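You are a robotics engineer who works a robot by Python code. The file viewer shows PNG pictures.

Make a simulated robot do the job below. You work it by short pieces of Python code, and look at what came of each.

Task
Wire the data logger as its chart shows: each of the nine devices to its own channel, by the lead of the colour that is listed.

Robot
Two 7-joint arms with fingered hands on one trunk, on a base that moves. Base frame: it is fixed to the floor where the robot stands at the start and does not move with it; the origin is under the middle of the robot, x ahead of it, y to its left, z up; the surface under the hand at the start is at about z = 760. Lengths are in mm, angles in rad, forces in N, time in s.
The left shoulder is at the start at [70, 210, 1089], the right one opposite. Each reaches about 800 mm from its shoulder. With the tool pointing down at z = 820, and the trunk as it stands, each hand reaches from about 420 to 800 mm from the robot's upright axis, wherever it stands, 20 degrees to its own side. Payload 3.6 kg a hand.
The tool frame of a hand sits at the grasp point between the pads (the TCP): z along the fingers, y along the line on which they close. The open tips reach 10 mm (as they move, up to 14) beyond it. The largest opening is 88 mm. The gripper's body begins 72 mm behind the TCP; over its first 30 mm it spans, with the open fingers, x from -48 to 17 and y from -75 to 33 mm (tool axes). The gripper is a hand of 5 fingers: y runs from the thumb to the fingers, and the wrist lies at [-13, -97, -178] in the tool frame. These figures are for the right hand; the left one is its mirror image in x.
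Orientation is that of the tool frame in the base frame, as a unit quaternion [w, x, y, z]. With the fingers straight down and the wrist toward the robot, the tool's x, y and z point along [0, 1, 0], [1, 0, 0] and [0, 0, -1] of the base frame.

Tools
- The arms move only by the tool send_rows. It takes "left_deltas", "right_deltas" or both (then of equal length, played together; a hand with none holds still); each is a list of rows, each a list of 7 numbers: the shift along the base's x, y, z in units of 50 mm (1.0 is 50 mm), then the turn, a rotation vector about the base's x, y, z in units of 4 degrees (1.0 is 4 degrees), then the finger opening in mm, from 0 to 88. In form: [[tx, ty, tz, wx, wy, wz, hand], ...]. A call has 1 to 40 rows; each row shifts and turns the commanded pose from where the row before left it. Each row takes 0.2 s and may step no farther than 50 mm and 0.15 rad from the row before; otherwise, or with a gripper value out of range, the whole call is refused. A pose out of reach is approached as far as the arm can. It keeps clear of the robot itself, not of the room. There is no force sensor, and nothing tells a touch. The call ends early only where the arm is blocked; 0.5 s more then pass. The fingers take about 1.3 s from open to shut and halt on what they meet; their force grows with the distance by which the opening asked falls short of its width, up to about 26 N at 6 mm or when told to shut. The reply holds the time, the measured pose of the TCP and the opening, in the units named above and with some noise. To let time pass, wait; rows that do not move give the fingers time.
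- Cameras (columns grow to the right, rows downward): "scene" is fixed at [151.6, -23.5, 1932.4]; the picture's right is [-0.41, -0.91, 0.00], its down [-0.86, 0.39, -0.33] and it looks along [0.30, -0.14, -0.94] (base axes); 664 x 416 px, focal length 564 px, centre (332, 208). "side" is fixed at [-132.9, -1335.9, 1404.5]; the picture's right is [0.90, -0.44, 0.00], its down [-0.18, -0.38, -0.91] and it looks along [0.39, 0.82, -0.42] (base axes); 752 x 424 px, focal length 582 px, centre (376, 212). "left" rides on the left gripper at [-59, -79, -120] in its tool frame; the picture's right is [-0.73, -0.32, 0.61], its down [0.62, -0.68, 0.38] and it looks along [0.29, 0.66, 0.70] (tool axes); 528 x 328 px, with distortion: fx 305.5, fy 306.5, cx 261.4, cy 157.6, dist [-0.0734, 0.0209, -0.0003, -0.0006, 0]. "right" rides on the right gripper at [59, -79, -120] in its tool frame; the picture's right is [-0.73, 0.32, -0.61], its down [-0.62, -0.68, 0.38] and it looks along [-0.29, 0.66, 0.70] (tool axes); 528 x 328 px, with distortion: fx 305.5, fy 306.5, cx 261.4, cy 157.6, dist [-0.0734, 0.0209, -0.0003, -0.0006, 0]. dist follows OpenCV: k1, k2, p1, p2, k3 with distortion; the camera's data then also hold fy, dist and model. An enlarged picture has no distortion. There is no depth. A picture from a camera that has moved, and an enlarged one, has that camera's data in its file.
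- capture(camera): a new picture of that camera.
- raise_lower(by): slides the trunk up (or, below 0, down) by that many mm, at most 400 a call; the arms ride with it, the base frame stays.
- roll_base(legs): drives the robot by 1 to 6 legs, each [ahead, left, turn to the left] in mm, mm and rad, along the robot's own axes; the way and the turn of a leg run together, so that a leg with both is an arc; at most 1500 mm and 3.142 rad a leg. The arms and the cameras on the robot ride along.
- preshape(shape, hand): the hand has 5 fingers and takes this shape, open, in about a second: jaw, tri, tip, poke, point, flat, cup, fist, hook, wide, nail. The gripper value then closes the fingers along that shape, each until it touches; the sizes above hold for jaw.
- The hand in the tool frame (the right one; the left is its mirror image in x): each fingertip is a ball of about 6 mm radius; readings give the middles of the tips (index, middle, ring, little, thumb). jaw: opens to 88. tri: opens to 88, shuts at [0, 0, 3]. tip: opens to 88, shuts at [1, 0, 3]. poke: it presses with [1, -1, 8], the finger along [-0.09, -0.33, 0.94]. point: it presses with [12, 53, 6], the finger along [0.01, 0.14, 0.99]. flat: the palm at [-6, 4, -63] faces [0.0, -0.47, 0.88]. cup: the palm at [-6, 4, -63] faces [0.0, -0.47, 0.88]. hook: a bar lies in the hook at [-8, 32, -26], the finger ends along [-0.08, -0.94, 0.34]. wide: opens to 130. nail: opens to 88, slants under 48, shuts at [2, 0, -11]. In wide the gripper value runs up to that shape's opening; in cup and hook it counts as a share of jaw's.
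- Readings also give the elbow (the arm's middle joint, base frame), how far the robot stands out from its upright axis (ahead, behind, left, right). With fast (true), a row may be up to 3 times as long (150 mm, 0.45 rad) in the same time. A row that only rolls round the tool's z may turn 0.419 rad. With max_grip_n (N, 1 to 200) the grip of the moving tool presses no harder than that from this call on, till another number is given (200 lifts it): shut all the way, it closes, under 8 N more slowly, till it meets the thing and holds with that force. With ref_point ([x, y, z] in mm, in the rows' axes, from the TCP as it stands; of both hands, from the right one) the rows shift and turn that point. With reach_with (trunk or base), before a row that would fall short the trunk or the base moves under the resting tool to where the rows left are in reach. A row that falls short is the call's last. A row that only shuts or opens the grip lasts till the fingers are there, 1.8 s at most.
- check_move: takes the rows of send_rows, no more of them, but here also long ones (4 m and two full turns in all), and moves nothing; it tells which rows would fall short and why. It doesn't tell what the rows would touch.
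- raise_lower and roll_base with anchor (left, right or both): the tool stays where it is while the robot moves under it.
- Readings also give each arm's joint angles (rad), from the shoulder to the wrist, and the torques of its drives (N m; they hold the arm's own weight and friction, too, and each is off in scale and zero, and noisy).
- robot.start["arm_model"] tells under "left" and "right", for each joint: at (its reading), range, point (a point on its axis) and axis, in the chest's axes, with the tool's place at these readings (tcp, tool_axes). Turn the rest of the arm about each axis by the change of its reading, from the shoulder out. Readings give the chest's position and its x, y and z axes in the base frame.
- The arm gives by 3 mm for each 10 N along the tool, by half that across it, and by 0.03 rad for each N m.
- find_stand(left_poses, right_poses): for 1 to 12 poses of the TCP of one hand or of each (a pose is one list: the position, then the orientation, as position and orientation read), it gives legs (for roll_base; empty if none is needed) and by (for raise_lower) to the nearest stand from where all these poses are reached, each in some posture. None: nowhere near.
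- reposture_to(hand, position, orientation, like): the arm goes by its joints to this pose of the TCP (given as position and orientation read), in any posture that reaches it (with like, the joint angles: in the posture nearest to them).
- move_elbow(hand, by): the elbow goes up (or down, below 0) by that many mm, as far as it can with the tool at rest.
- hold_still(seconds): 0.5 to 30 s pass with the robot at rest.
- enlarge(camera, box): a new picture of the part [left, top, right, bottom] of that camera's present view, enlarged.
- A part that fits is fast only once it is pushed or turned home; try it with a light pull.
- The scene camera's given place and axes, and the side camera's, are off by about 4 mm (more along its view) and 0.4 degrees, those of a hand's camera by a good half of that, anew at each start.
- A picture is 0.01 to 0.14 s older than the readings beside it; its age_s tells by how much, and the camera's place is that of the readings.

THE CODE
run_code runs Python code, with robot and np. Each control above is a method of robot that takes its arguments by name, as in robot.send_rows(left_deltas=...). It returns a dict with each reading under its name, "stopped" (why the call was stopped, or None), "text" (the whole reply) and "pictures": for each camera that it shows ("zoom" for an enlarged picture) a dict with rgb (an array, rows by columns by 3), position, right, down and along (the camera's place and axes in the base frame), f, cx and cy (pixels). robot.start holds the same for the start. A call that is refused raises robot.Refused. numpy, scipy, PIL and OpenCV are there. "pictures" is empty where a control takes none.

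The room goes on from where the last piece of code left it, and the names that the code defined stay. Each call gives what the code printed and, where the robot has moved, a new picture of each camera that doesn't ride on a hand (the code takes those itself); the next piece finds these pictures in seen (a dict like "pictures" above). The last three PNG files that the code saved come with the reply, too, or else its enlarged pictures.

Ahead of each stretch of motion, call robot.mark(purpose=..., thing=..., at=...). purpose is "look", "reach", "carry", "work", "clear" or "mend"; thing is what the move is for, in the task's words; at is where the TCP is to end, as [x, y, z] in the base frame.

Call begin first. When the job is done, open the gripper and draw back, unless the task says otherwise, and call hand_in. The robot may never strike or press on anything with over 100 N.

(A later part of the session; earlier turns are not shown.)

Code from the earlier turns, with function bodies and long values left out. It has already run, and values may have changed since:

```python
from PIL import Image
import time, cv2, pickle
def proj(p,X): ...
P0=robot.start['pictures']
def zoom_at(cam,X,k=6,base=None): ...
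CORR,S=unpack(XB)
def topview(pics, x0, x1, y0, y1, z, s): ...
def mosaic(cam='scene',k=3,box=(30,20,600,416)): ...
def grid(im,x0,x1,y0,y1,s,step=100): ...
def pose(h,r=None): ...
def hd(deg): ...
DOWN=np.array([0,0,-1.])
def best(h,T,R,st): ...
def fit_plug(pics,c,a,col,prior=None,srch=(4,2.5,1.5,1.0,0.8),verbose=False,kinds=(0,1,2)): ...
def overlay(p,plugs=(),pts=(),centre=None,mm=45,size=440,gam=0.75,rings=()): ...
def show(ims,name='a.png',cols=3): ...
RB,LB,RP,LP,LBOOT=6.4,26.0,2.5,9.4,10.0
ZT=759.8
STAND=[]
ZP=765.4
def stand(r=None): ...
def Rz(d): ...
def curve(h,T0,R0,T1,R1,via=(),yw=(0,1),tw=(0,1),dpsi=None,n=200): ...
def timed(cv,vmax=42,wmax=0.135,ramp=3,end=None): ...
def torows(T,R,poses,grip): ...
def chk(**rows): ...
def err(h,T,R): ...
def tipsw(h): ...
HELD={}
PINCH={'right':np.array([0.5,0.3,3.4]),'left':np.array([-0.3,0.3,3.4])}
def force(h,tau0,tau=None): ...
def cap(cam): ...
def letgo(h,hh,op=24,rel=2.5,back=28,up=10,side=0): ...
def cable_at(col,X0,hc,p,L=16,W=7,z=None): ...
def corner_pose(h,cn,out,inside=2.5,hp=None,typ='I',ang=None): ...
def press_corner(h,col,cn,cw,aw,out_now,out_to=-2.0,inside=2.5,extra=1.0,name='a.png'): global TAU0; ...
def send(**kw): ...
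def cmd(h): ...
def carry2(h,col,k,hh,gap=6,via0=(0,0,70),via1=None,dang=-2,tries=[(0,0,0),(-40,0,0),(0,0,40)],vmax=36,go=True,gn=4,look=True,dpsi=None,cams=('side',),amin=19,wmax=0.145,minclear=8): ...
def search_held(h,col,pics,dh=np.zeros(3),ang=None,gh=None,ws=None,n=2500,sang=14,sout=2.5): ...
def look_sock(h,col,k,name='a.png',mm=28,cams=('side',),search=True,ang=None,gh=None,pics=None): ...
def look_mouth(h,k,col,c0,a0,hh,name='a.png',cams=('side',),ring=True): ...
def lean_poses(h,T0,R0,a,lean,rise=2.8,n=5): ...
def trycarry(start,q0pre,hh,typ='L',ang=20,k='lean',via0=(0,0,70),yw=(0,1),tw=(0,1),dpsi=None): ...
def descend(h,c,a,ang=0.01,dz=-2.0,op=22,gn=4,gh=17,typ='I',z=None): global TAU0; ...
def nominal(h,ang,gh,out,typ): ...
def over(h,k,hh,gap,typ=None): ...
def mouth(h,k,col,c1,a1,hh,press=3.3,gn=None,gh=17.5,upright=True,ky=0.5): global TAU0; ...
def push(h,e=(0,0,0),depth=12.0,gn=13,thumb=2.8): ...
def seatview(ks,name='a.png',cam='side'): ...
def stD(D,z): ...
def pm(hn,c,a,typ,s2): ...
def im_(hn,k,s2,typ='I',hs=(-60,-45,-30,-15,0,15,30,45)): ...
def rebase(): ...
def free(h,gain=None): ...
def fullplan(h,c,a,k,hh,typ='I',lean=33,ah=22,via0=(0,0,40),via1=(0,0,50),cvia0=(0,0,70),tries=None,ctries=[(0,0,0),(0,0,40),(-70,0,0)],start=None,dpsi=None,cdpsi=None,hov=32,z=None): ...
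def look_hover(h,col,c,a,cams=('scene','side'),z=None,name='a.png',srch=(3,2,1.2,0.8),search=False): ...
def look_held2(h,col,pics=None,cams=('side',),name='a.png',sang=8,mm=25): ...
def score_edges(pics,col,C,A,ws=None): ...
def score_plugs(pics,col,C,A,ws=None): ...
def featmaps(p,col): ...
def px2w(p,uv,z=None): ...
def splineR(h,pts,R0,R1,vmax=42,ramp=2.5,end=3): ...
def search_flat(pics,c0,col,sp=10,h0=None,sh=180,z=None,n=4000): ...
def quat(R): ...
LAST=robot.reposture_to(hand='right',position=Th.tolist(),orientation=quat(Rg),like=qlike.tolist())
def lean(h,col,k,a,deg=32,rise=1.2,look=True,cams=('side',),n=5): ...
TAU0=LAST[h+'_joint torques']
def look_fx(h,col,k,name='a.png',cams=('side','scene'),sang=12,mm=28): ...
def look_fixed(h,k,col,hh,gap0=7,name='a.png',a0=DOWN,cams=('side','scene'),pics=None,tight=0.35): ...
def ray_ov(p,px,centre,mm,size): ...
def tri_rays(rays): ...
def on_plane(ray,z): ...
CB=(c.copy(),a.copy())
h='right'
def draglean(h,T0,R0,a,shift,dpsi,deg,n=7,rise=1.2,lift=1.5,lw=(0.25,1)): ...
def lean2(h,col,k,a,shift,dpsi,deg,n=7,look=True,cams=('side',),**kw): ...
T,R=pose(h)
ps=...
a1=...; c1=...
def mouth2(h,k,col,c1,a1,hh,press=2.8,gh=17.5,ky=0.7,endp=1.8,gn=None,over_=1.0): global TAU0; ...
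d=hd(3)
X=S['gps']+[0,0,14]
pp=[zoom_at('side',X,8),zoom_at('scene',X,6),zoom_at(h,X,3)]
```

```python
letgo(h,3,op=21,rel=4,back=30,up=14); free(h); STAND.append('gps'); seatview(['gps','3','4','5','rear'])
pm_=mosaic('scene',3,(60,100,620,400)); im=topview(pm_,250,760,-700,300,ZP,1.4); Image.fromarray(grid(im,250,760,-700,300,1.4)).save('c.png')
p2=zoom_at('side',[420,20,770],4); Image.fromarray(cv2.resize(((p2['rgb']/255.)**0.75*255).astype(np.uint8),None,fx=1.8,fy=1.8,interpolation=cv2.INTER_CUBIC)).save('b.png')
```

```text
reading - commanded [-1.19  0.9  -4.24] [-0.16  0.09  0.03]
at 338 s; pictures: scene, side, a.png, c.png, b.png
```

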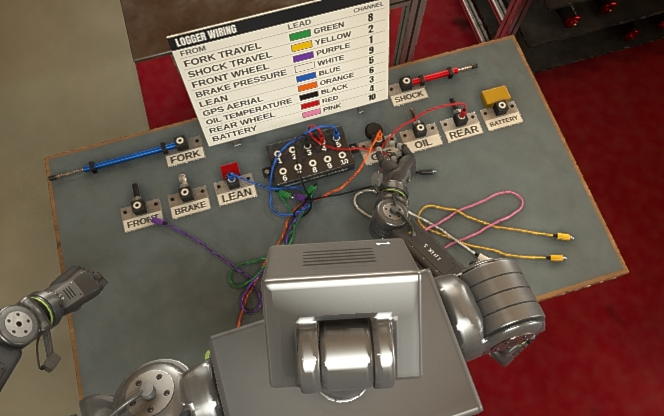

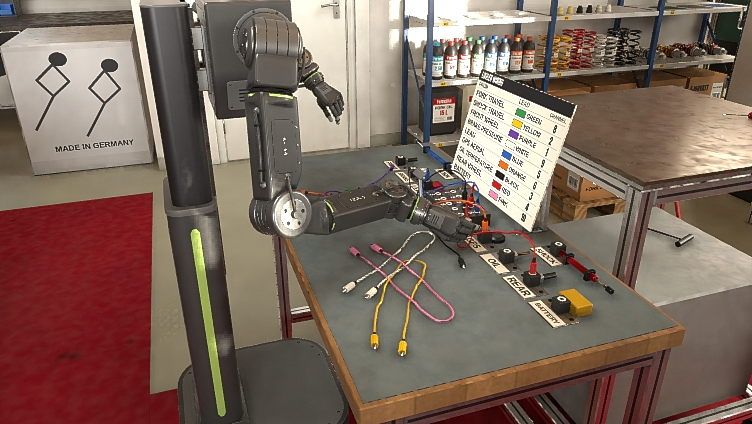

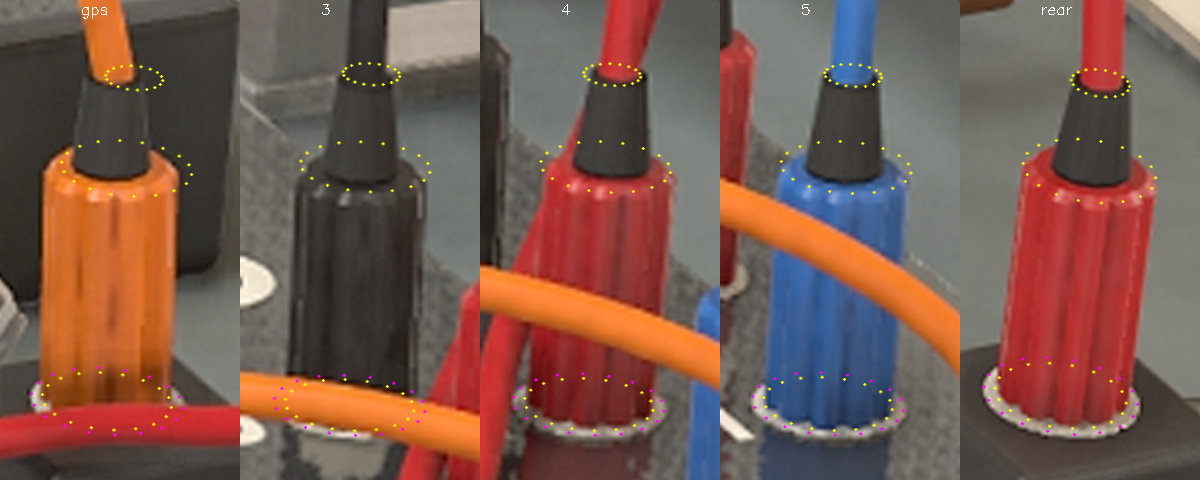

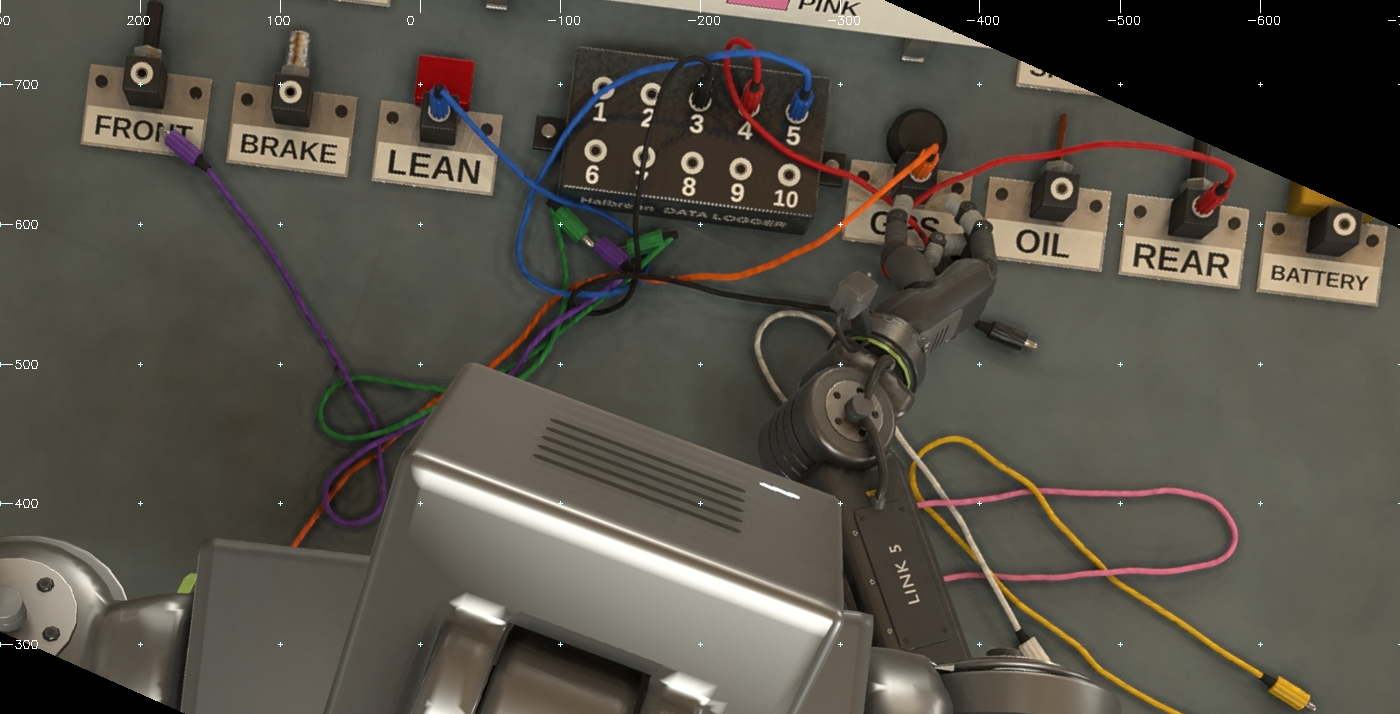

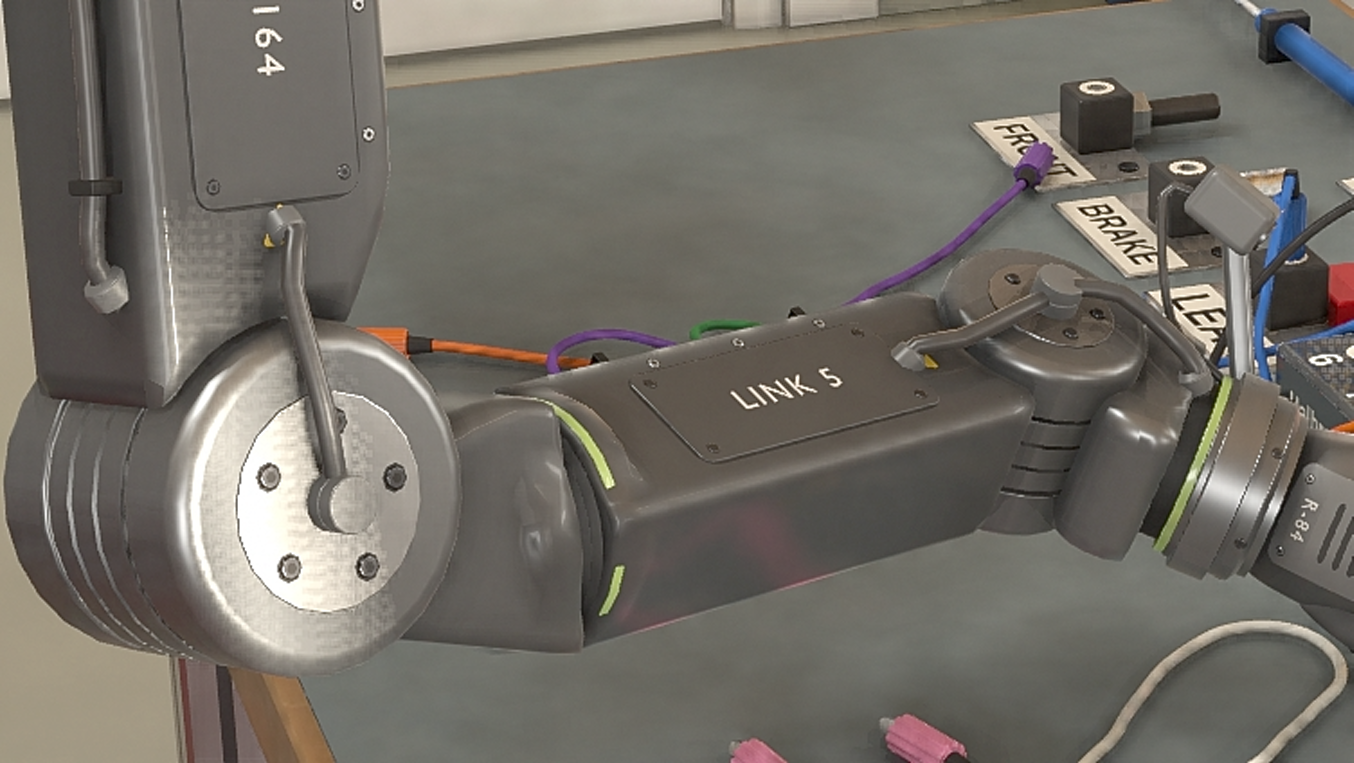

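```python
def seatfit(k,col,cams=('side','scene'),name='a.png',mm=24):
    X=S[k]+[0,0,16]; pp=[zoom_at(cm,X,10 if cm=='side' else 6 if cm=='scene' else 3.5) for cm in cams]
    def pr(c2,a2):
        t=c2+a2*((S[k][2]-2-c2[2])/a2[2]); return list((t-S[k])[:2]/0.5)
    c,a,info=fit_plug(pp,S[k]+[0,0,13.2],DOWN,col,prior=pr,srch=(2.5,1.5,1.2,0.8)); print(k,info,'face-socket',c+a*LB/2-S[k],'top leans',np.degrees(-a[:2]).round(1))
    show([overlay(p,[(c,a)],centre=X,mm=mm,rings=[S[k]],size=460,gam=0.7) for p in pp],name); return c,a
seatfit('rear','red',name='b.png'); seatfit('5','blue',name='c.png'); seatfit('gps','orange',('side','scene','right'))
```

```text
rear [41, 36] face-socket [-0.56 -0.6  -0.55] top leans [1.9 1.6]
5 [35, 38] face-socket [-0.11 -0.18  0.42] top leans [0.2 1.2]
gps [16, 12, 32] face-socket [-1.3  -1.15 -1.  ] top leans [-2.  2.]
at 338 s; pictures: b.png, c.png, a.png
```

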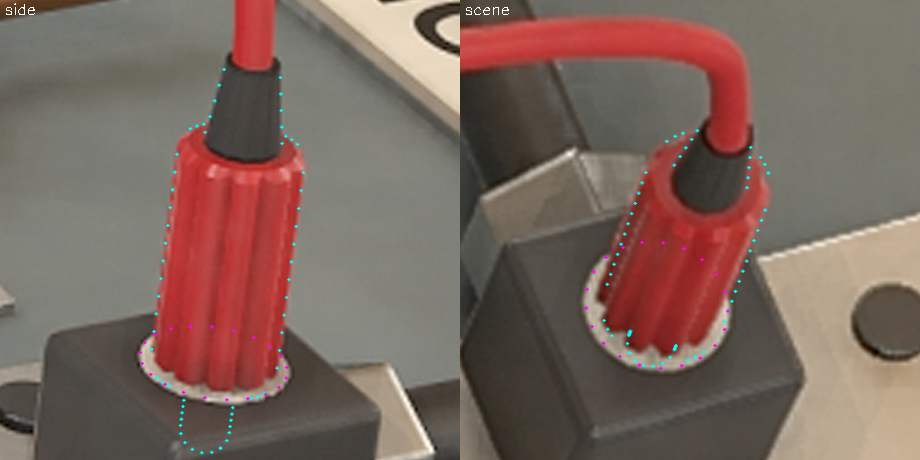

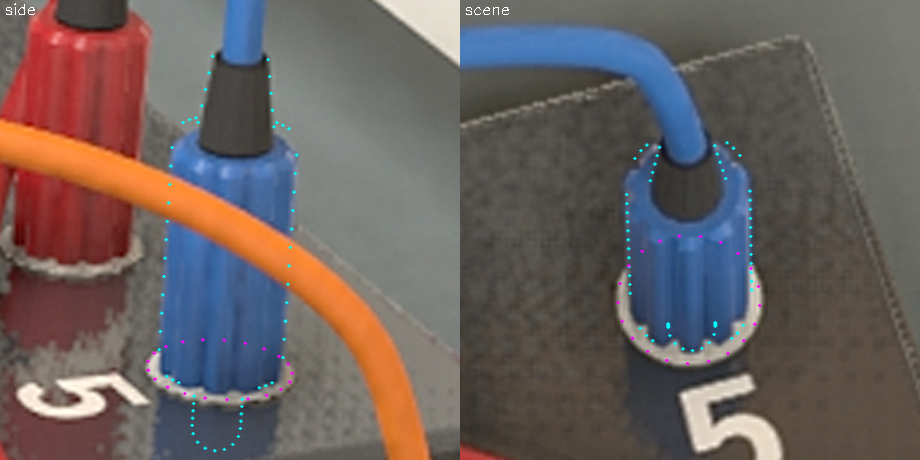

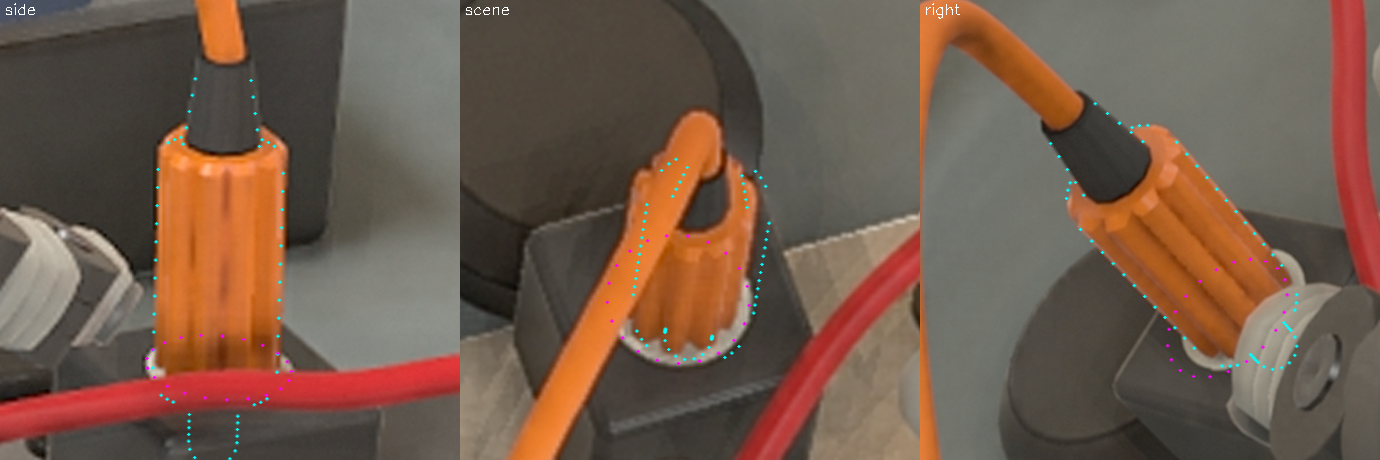

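```python
p1=zoom_at('scene',[560,-130,770],6)
Image.fromarray(cv2.resize(((p1['rgb']/255.)**0.75*255).astype(np.uint8),None,fx=2,fy=2,interpolation=cv2.INTER_CUBIC)).save('a.png')
p3=zoom_at('scene',CB[0],6); p4=zoom_at('side',CB[0],8)
show([overlay(p,[CB],mm=35,size=460,gam=0.6) for p in (p3,p4)],'b.png')
```

```text
at 338 s; pictures: a.png, b.png
```

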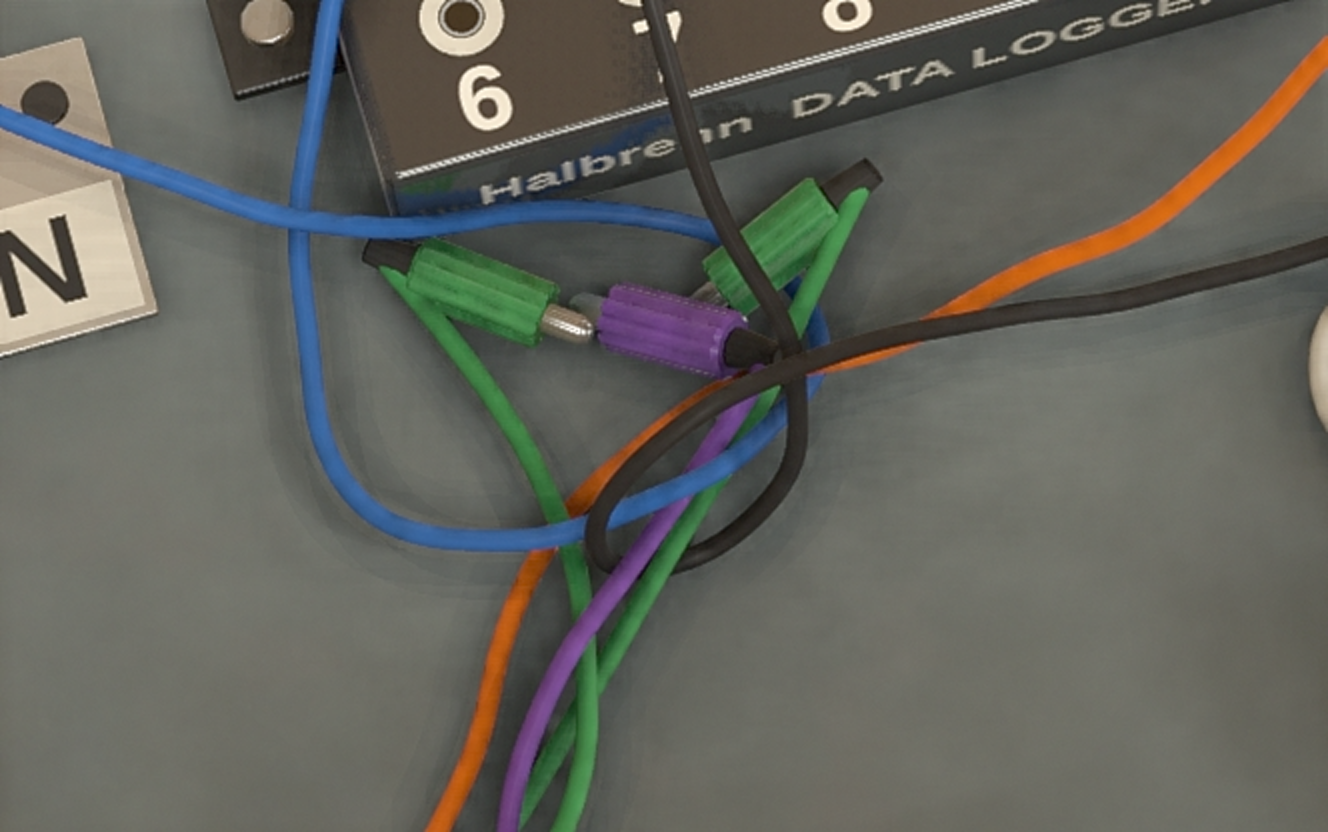

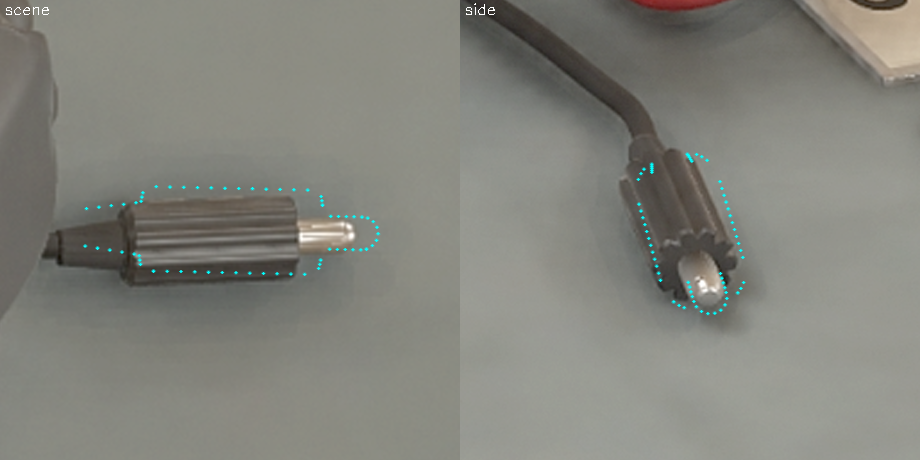

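```python
p1=zoom_at('scene',[460,10,765],6)
Image.fromarray(cv2.resize(((p1['rgb']/255.)**0.75*255).astype(np.uint8),None,fx=2,fy=2,interpolation=cv2.INTER_CUBIC)).save('a.png')
hl=cap('left'); hr=cap('right')
Image.fromarray(np.hstack([hl['rgb'],hr['rgb']])).save('b.png'); print(pose('left'), proj(hl,[460,0,762]), proj(hr,[460,0,762]))
```

```text
(array([519.7, 299.1, 902.4]), array([[ 0.91,  0.26,  0.33],
       [ 0.24, -0.97,  0.08],
       [ 0.34,  0.01, -0.94]])) [343.89 -44.95] [  241.71 -1477.89]
at 338 s; pictures: a.png, b.png
```

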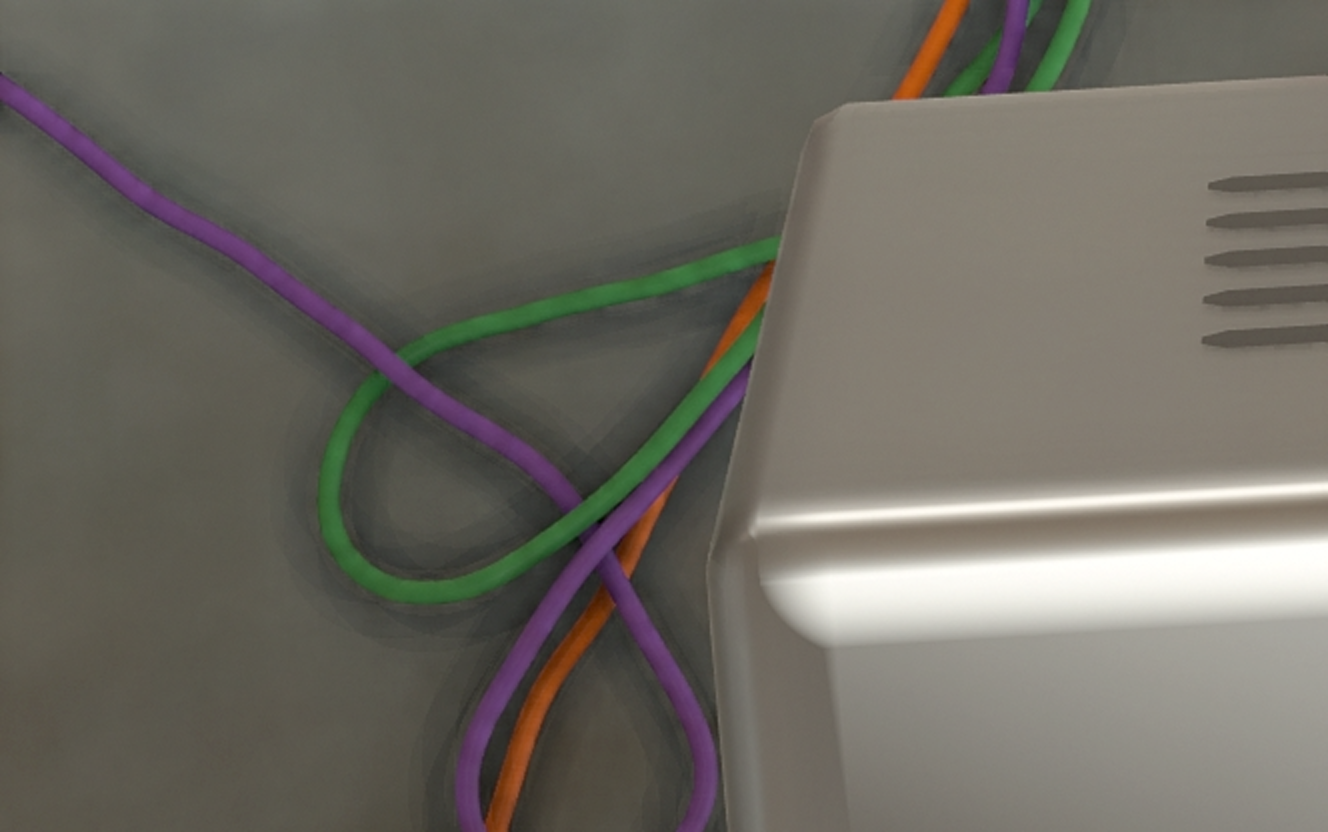

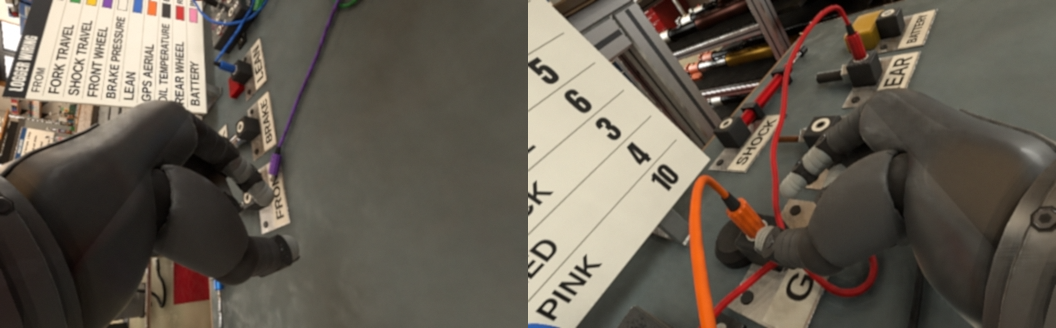

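```python
sc=P0['scene']
print('table edge',[px2w(sc,uv,ZT).round(0) for uv in ((50,160),(62,255),(80,400),(625,272),(515,38))])
ap=px2w(p1,(328/2,500/2),764); print('apex',ap,[px2w(p1,(u/2,v/2),764).round(0) for u,v in ((340,430),(345,560),(390,365),(590,510))])
r=cable_at('green',ap,-20,p1,L=8,z=764)
h='left'; st=stand()
def cable_pose(h,X,yhead_,dz=0.0):
    y=hd(yhead_); R=np.c_[np.cross(y,DOWN),y,DOWN]; return np.r_[X[:2],ZP+dz]-R@PINCH[h],R
for X in ([470,70],[490,180],[510,280],[520,350]):
    print(X,[(yh,round(best(h,*cable_pose(h,np.array(X),yh),st),2)) for yh in (-120,-105,-90,-70,-50)])
```

```text
table edge [array([895., 348., 760.]), array([666., 381., 760.]), array([364., 425., 760.]), array([ 145., -703.,  760.]), array([ 753., -787.,  760.])]
apex [471.23  70.32 764.  ] [array([482.,  64., 764.]), array([460.,  71., 764.]), array([490.,  52., 764.]), array([451.,  29., 764.])]
scene 9 [471.    69.71 764.  ] head -18.5 width 4.1 res 0.52
[470, 70] [(-120, np.float64(0.67)), (-105, np.float64(0.61)), (-90, np.float64(0.54)), (-70, np.float64(0.44)), (-50, np.float64(0.37))]
[490, 180] [(-120, np.float64(0.58)), (-105, np.float64(0.72)), (-90, np.float64(0.67)), (-70, np.float64(0.57)), (-50, np.float64(0.47))]
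[510, 280] [(-120, np.float64(0.44)), (-105, np.float64(0.58)), (-90, np.float64(0.7)), (-70, np.float64(0.81)), (-50, np.float64(0.69))]
[520, 350] [(-120, np.float64(0.31)), (-105, np.float64(0.43)), (-90, np.float64(0.55)), (-70, np.float64(0.79)), (-50, np.float64(0.9))]
at 338 s; pictures: none, as the robot has not moved
```

```python
h='left'; Tg,Rg=cable_pose(h,np.array([471,70.]),-105,dz=-1.5); T0,R0=cmd(h); print(T0-pose(h)[0])
ps=timed(curve(h,T0,R0,Tg,Rg,via=[T0+[-10,-90,0],Tg+[0,0,110],Tg+[0,0,50]],yw=(0,0.7),tw=(0,0.7)),vmax=40,ramp=2.5,end=4.5)
rows=torows(T0,R0,ps,21)+[[0,0,0,0,0,0,0]]; s=chk(left_deltas=rows); print(s,len(rows),np.array([p[0] for p in ps]).round(0)[-4:])
if s.endswith('every row is in reach'):
    robot.mark(purpose='reach',thing='green lead (to draw it out of the tangle)',at=Tg.round(0).tolist()); TAU0=LAST[h+'_joint torques']
    send(left_deltas=rows,max_grip_n=8); err(h,Tg,Rg); print(LAST[h+'_fingertips'][0],LAST[h+'_fingertips'][4])
    X=np.array([471,70,764.]); pp=[zoom_at(h,X,2.2),zoom_at('side',X,8),zoom_at('scene',X,6)]
    show([overlay(p,[],pts=tipsw(h),centre=X,mm=45,size=460,gam=0.7) for p in pp])
```

```text
[ 0.05  0.55 -2.42]
every row is in reach 12 [[473.  75. 812.]
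 [472.  71. 789.]
 [471.  70. 775.]
 [471.  70. 768.]]
left t=341.3 pos err [-0.57 -1.01  1.71] rot err deg [-0.13 -0.1  -0.17] open 3.5 q [ 0.95  0.99 -1.77  1.9   1.59 -0.58 -1.07] m=0.61 chest z 1227.3
[-1.2, 7.9, 3.5] [0.2, -9.2, 2.8]
at 341 s; pictures: scene, side, a.png
```

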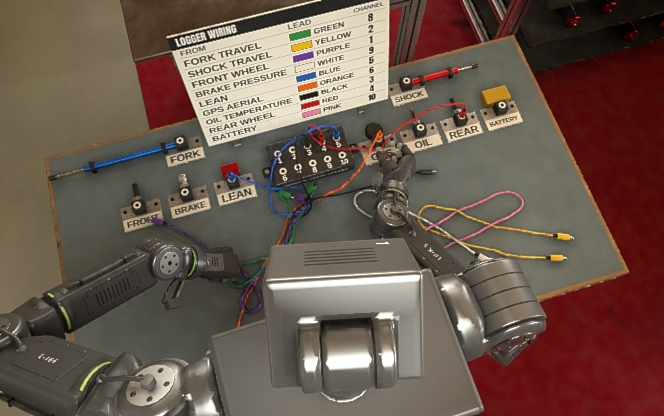

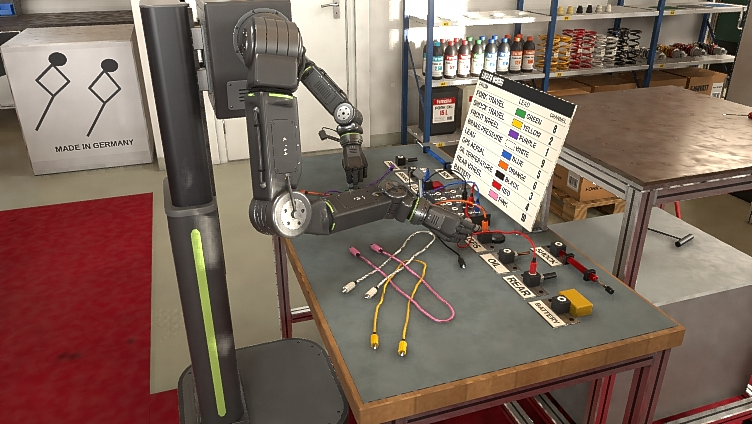

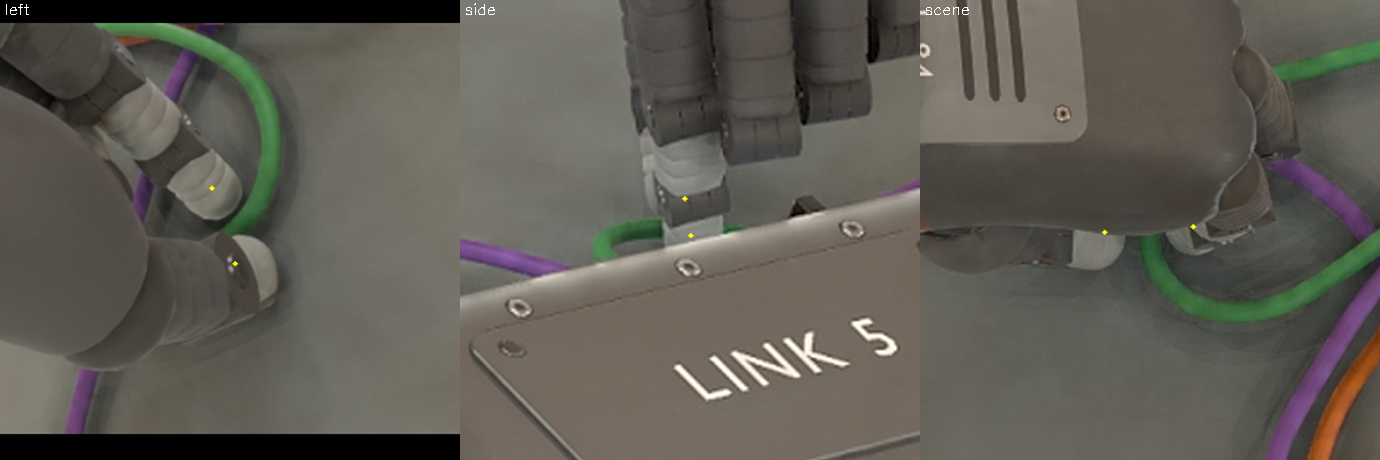

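```python
def drag(h,pts,dpsi=0,vmax=22,dz=0.0,gn=None,ramp=2.0,op=0):
    T0,R0=cmd(h); m0=T0+R0@PINCH[h]; R1=Rz(dpsi)@R0; P=[m0]+[np.r_[p[:2],m0[2]+dz] if len(p)==2 else np.array(p,float) for p in pts]
    if len(P)==2: P=[P[0],(P[0]+P[1])/2,P[1]]
    ps=splineR(h,P,R0,R1,vmax=vmax,ramp=ramp,end=ramp); ps=[(np.r_[m[:2],m0[2]+dz if all(len(p)==2 for p in pts) else m[2]]-R@PINCH[h],R) for m,R in ps]
    rows=torows(T0,R0,ps,op); s=chk(**{h+'_deltas':rows}); assert s.endswith('every row is in reach'),s
    tau=LAST[h+'_joint torques']; send(**{h+'_deltas':rows},**({'max_grip_n':gn} if gn else {})); err(h,*ps[-1]); print('dF',force(h,tau),LAST[h+'_fingertips'][0],LAST[h+'_fingertips'][4])
def big(p,name='a.png',k=2): Image.fromarray(cv2.resize(((p['rgb']/255.)**0.75*255).astype(np.uint8),None,fx=k,fy=k,interpolation=cv2.INTER_CUBIC)).save(name)
robot.mark(purpose='work',thing='green lead: draw it out of the tangle',at=[495,180,770])
drag(h,[(492,170)],dpsi=3,dz=1.3,gn=10)
big(zoom_at('scene',[530,-60,770],4)); big(cap('left'),'b.png',1.5)
```

```text
left t=343.3 pos err [0.04 0.67 0.91] rot err deg [-0.02 -0.23 -0.29] open 0.1 q [ 0.86  1.2  -1.66  1.79  1.92 -0.67 -1.51] m=0.72 chest z 1226.8
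dF [ 0.32 -1.73 12.1 ] [-1.1, 6.5, 3.7] [0.3, -4.1, 3.2]
at 343 s; pictures: scene, side, a.png, b.png
```

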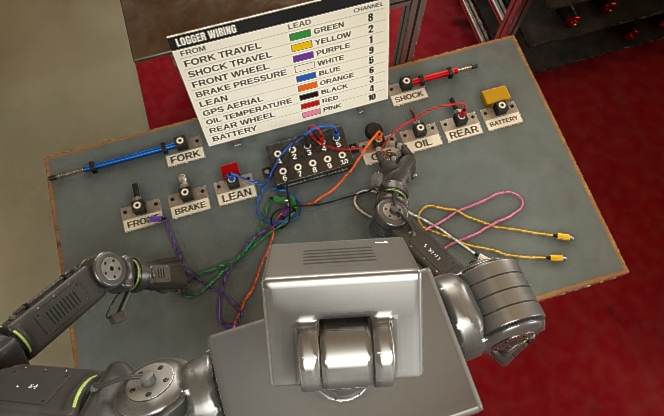

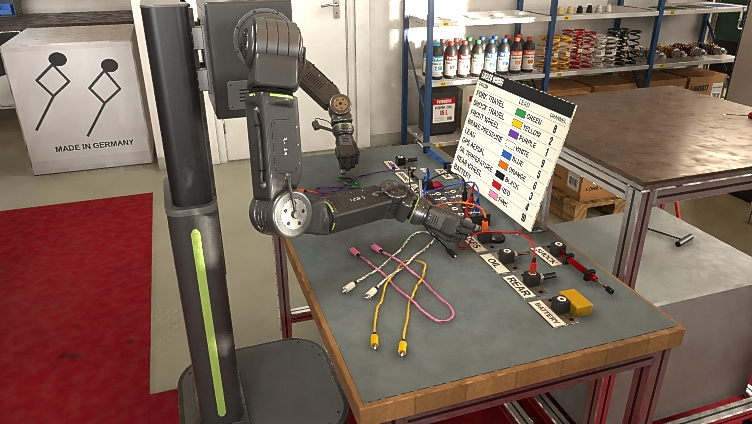

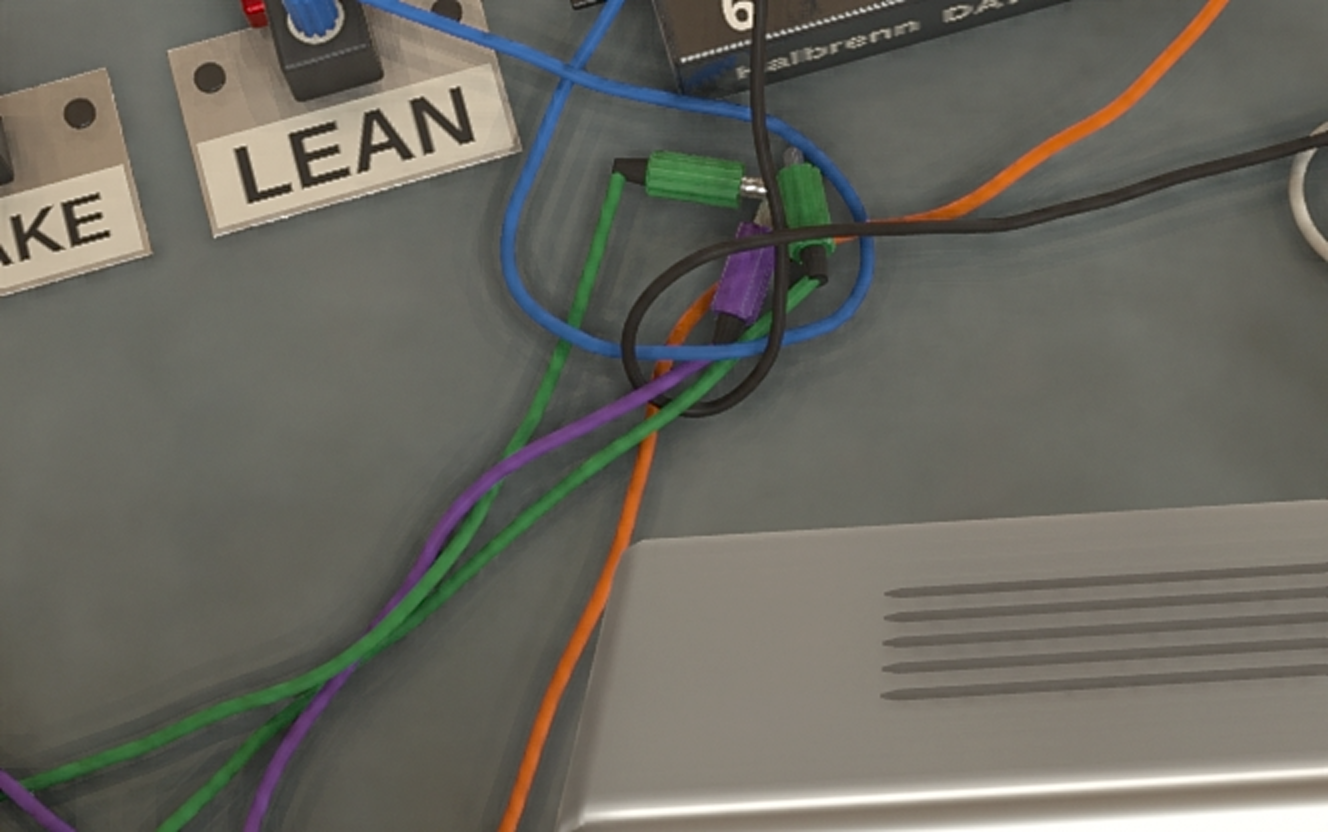

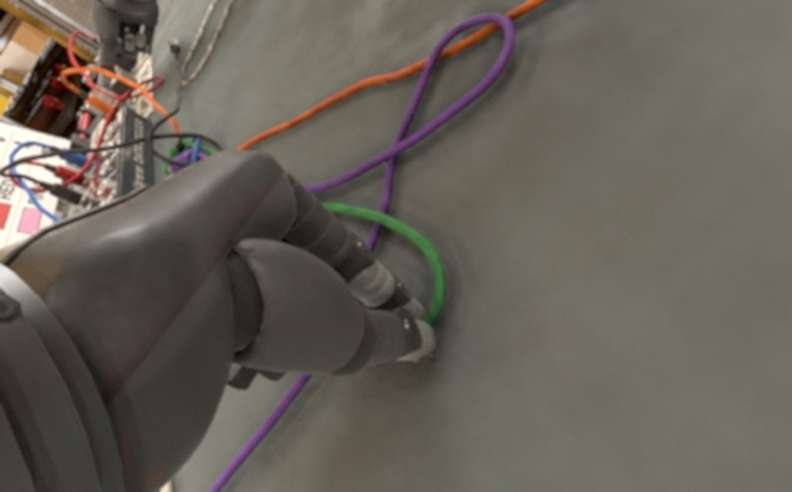

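```python
robot.mark(purpose='work',thing='green lead: draw it out of the tangle',at=[505,245,770])
drag(h,[(503,245)],dpsi=4,dz=-0.3)
big(zoom_at('scene',[520,-20,770],4)); big(cap('left'),'b.png',1.5)
```

```text
left t=345.2 pos err [-0.24  0.04  0.71] rot err deg [ 0.11 -0.12 -0.02] open 0.1 q [ 0.82  1.29 -1.62  1.65  2.16 -0.74 -1.78] m=0.67 chest z 1229.0
dF [ 0.05  3.11 -2.42] [-1.3, 5.5, 3.9] [0.3, -4.1, 3.2]
at 345 s; pictures: scene, side, a.png, b.png
```

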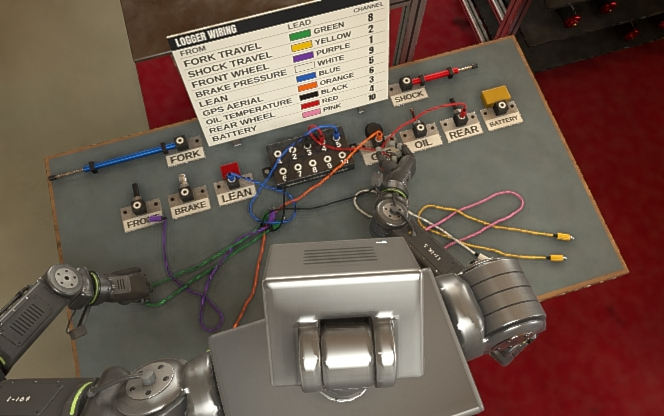

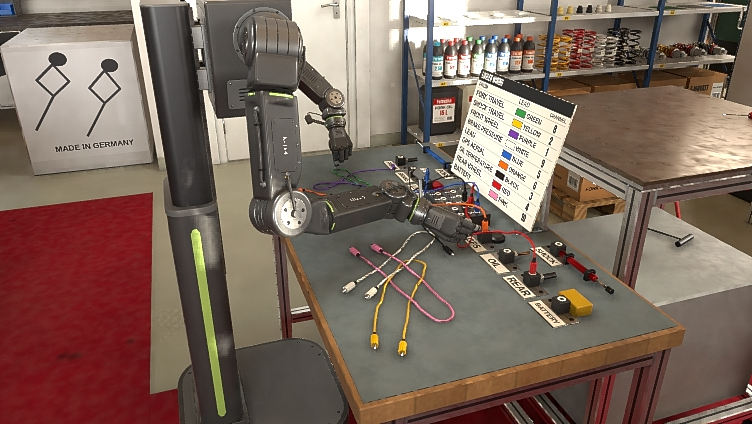

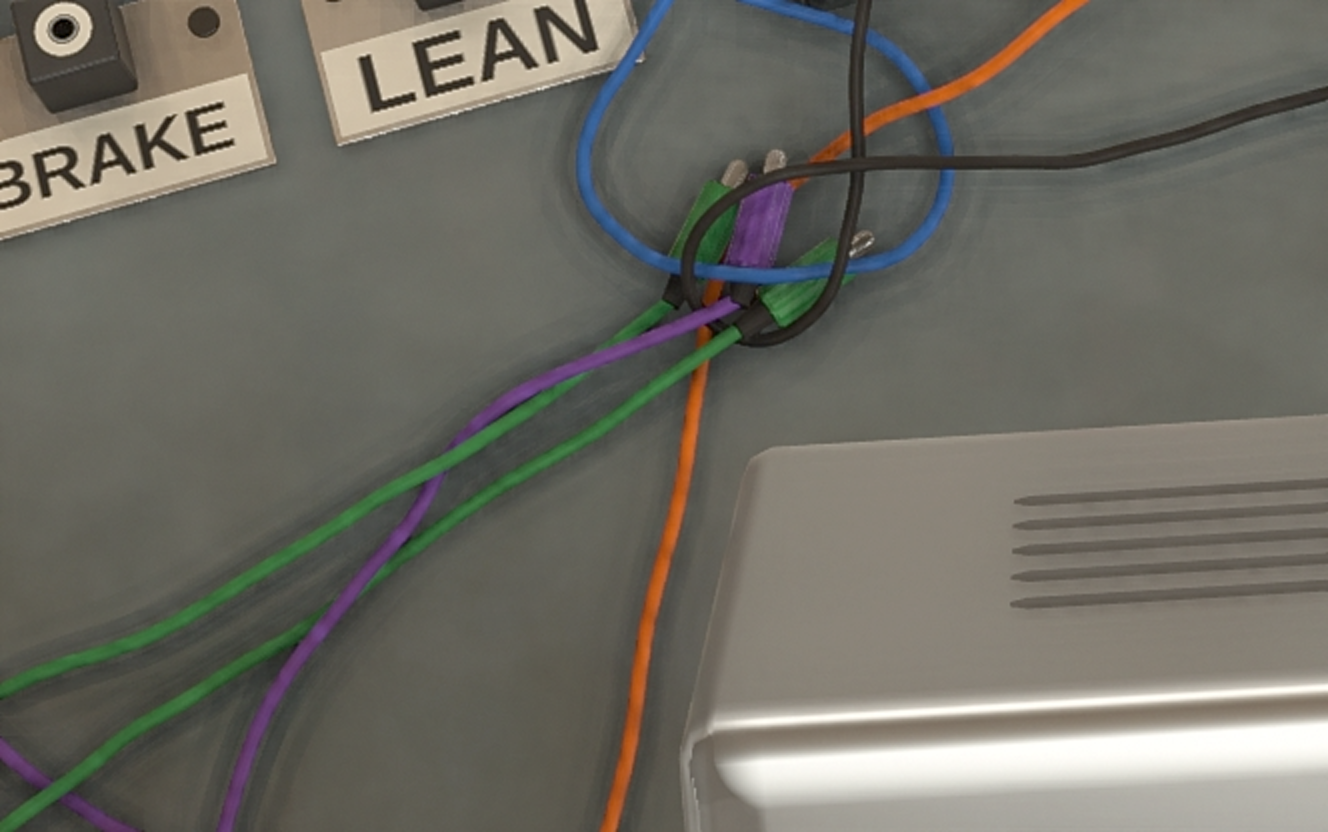

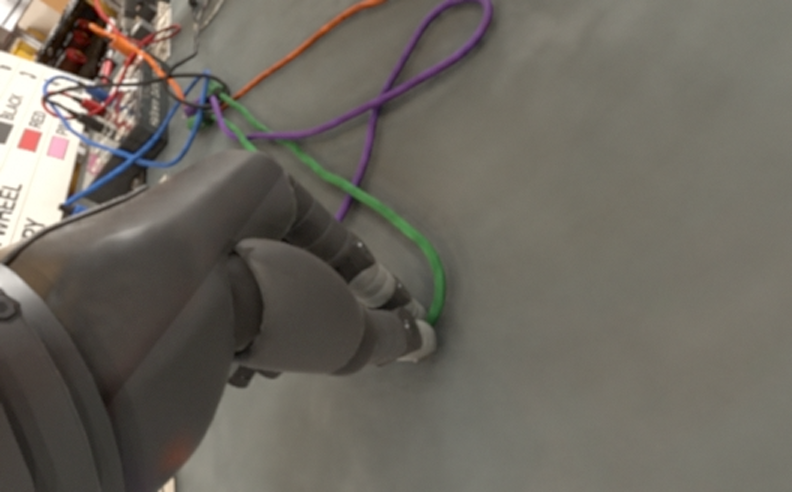

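```python
robot.mark(purpose='work',thing='green lead: draw it out of the tangle',at=[512,320,770])
drag(h,[(510,320)],dpsi=8,dz=0)
big(zoom_at('scene',[520,20,770],3.5)); big(cap('left'),'b.png',1.5)
```

```text
left t=347.0 pos err [1.   0.2  0.81] rot err deg [-0.11  0.11 -0.11] open 0.1 q [ 0.74  1.36 -1.54  1.47  2.37 -0.81 -1.97] m=0.49 chest z 1229.6
dF [-0.92  0.43  1.02] [-1.3, 5.5, 3.9] [0.3, -4.1, 3.2]
at 347 s; pictures: scene, side, a.png, b.png
```

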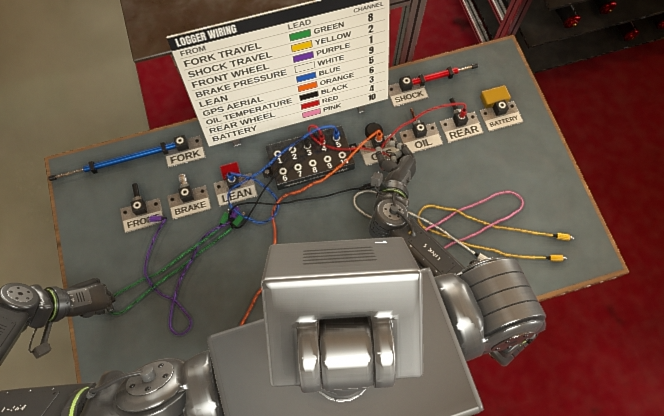

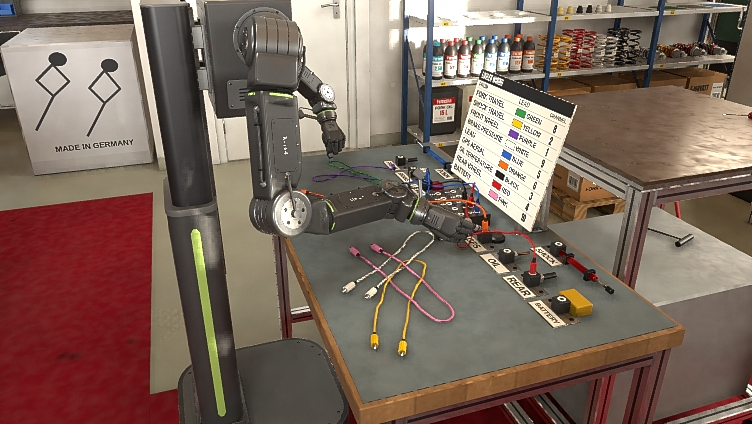

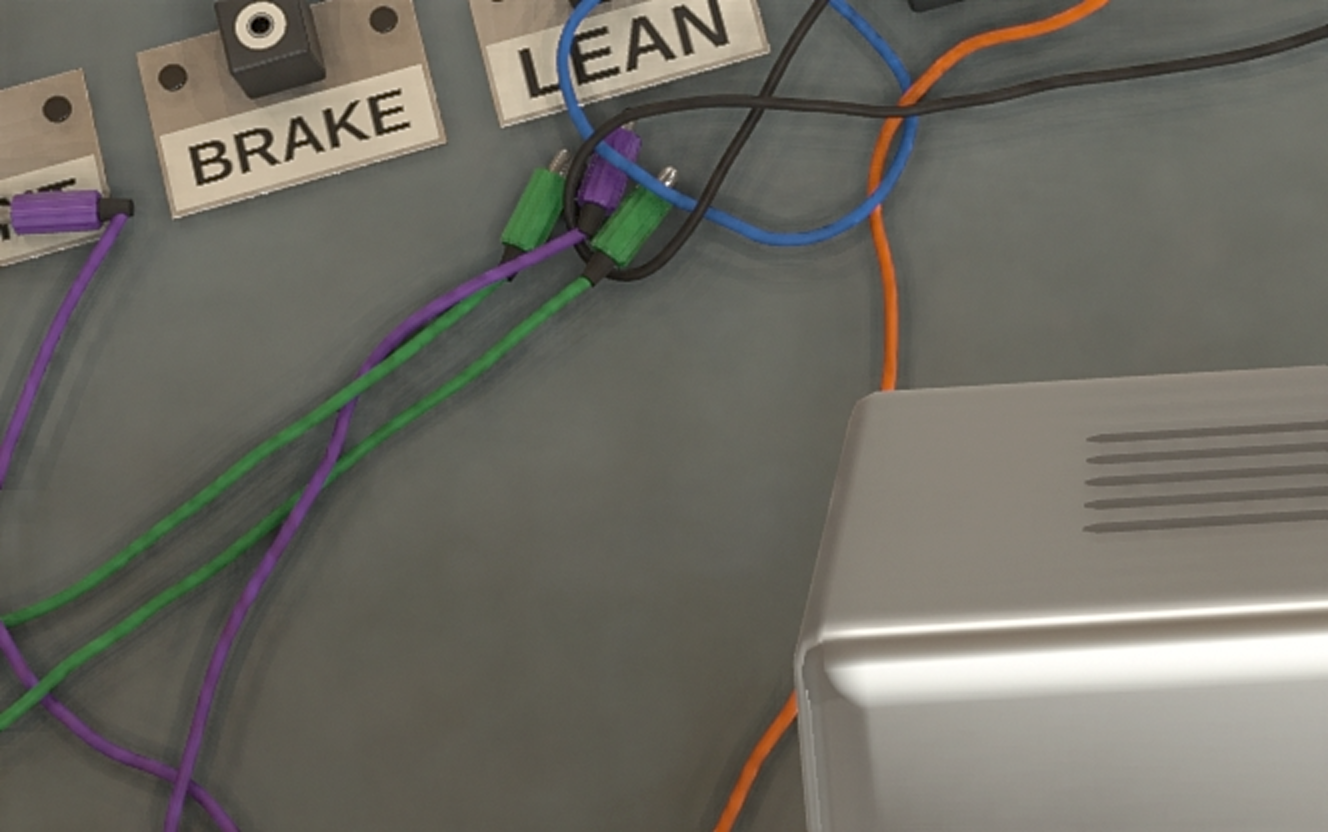

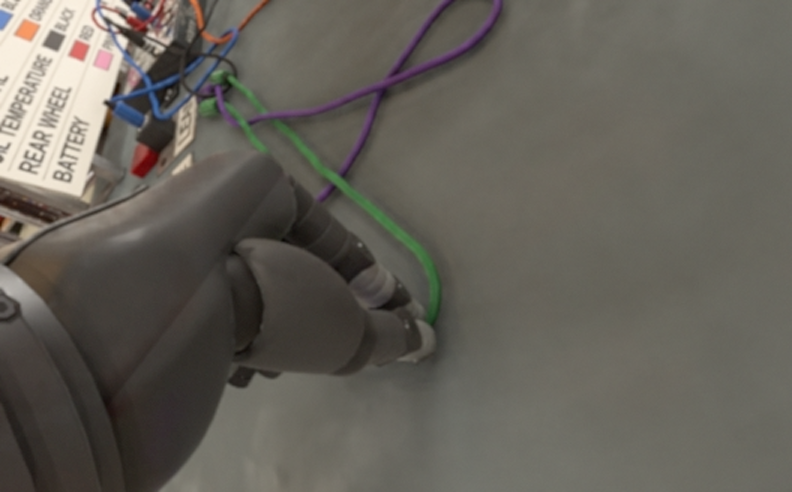

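```python
robot.mark(purpose='work',thing='green lead: draw it out of the tangle',at=[450,375,770])
drag(h,[(487,355),(448,375)],dpsi=20,dz=0)
big(zoom_at('scene',[540,20,770],3.0)); big(zoom_at('scene',[560,-250,780],3.0),'b.png')
```

```text
left t=348.6 pos err [0.72 2.02 1.91] rot err deg [ 0.11  0.02 -0.3 ] open 0.1 q [ 0.53  1.56 -1.57  1.57  2.83 -0.59 -2.21] m=0.04 chest z 1229.6
dF [-3.68  1.42  0.02] [-1.0, 4.6, 4.4] [0.3, -4.1, 3.2]
at 349 s; pictures: scene, side, a.png, b.png
```

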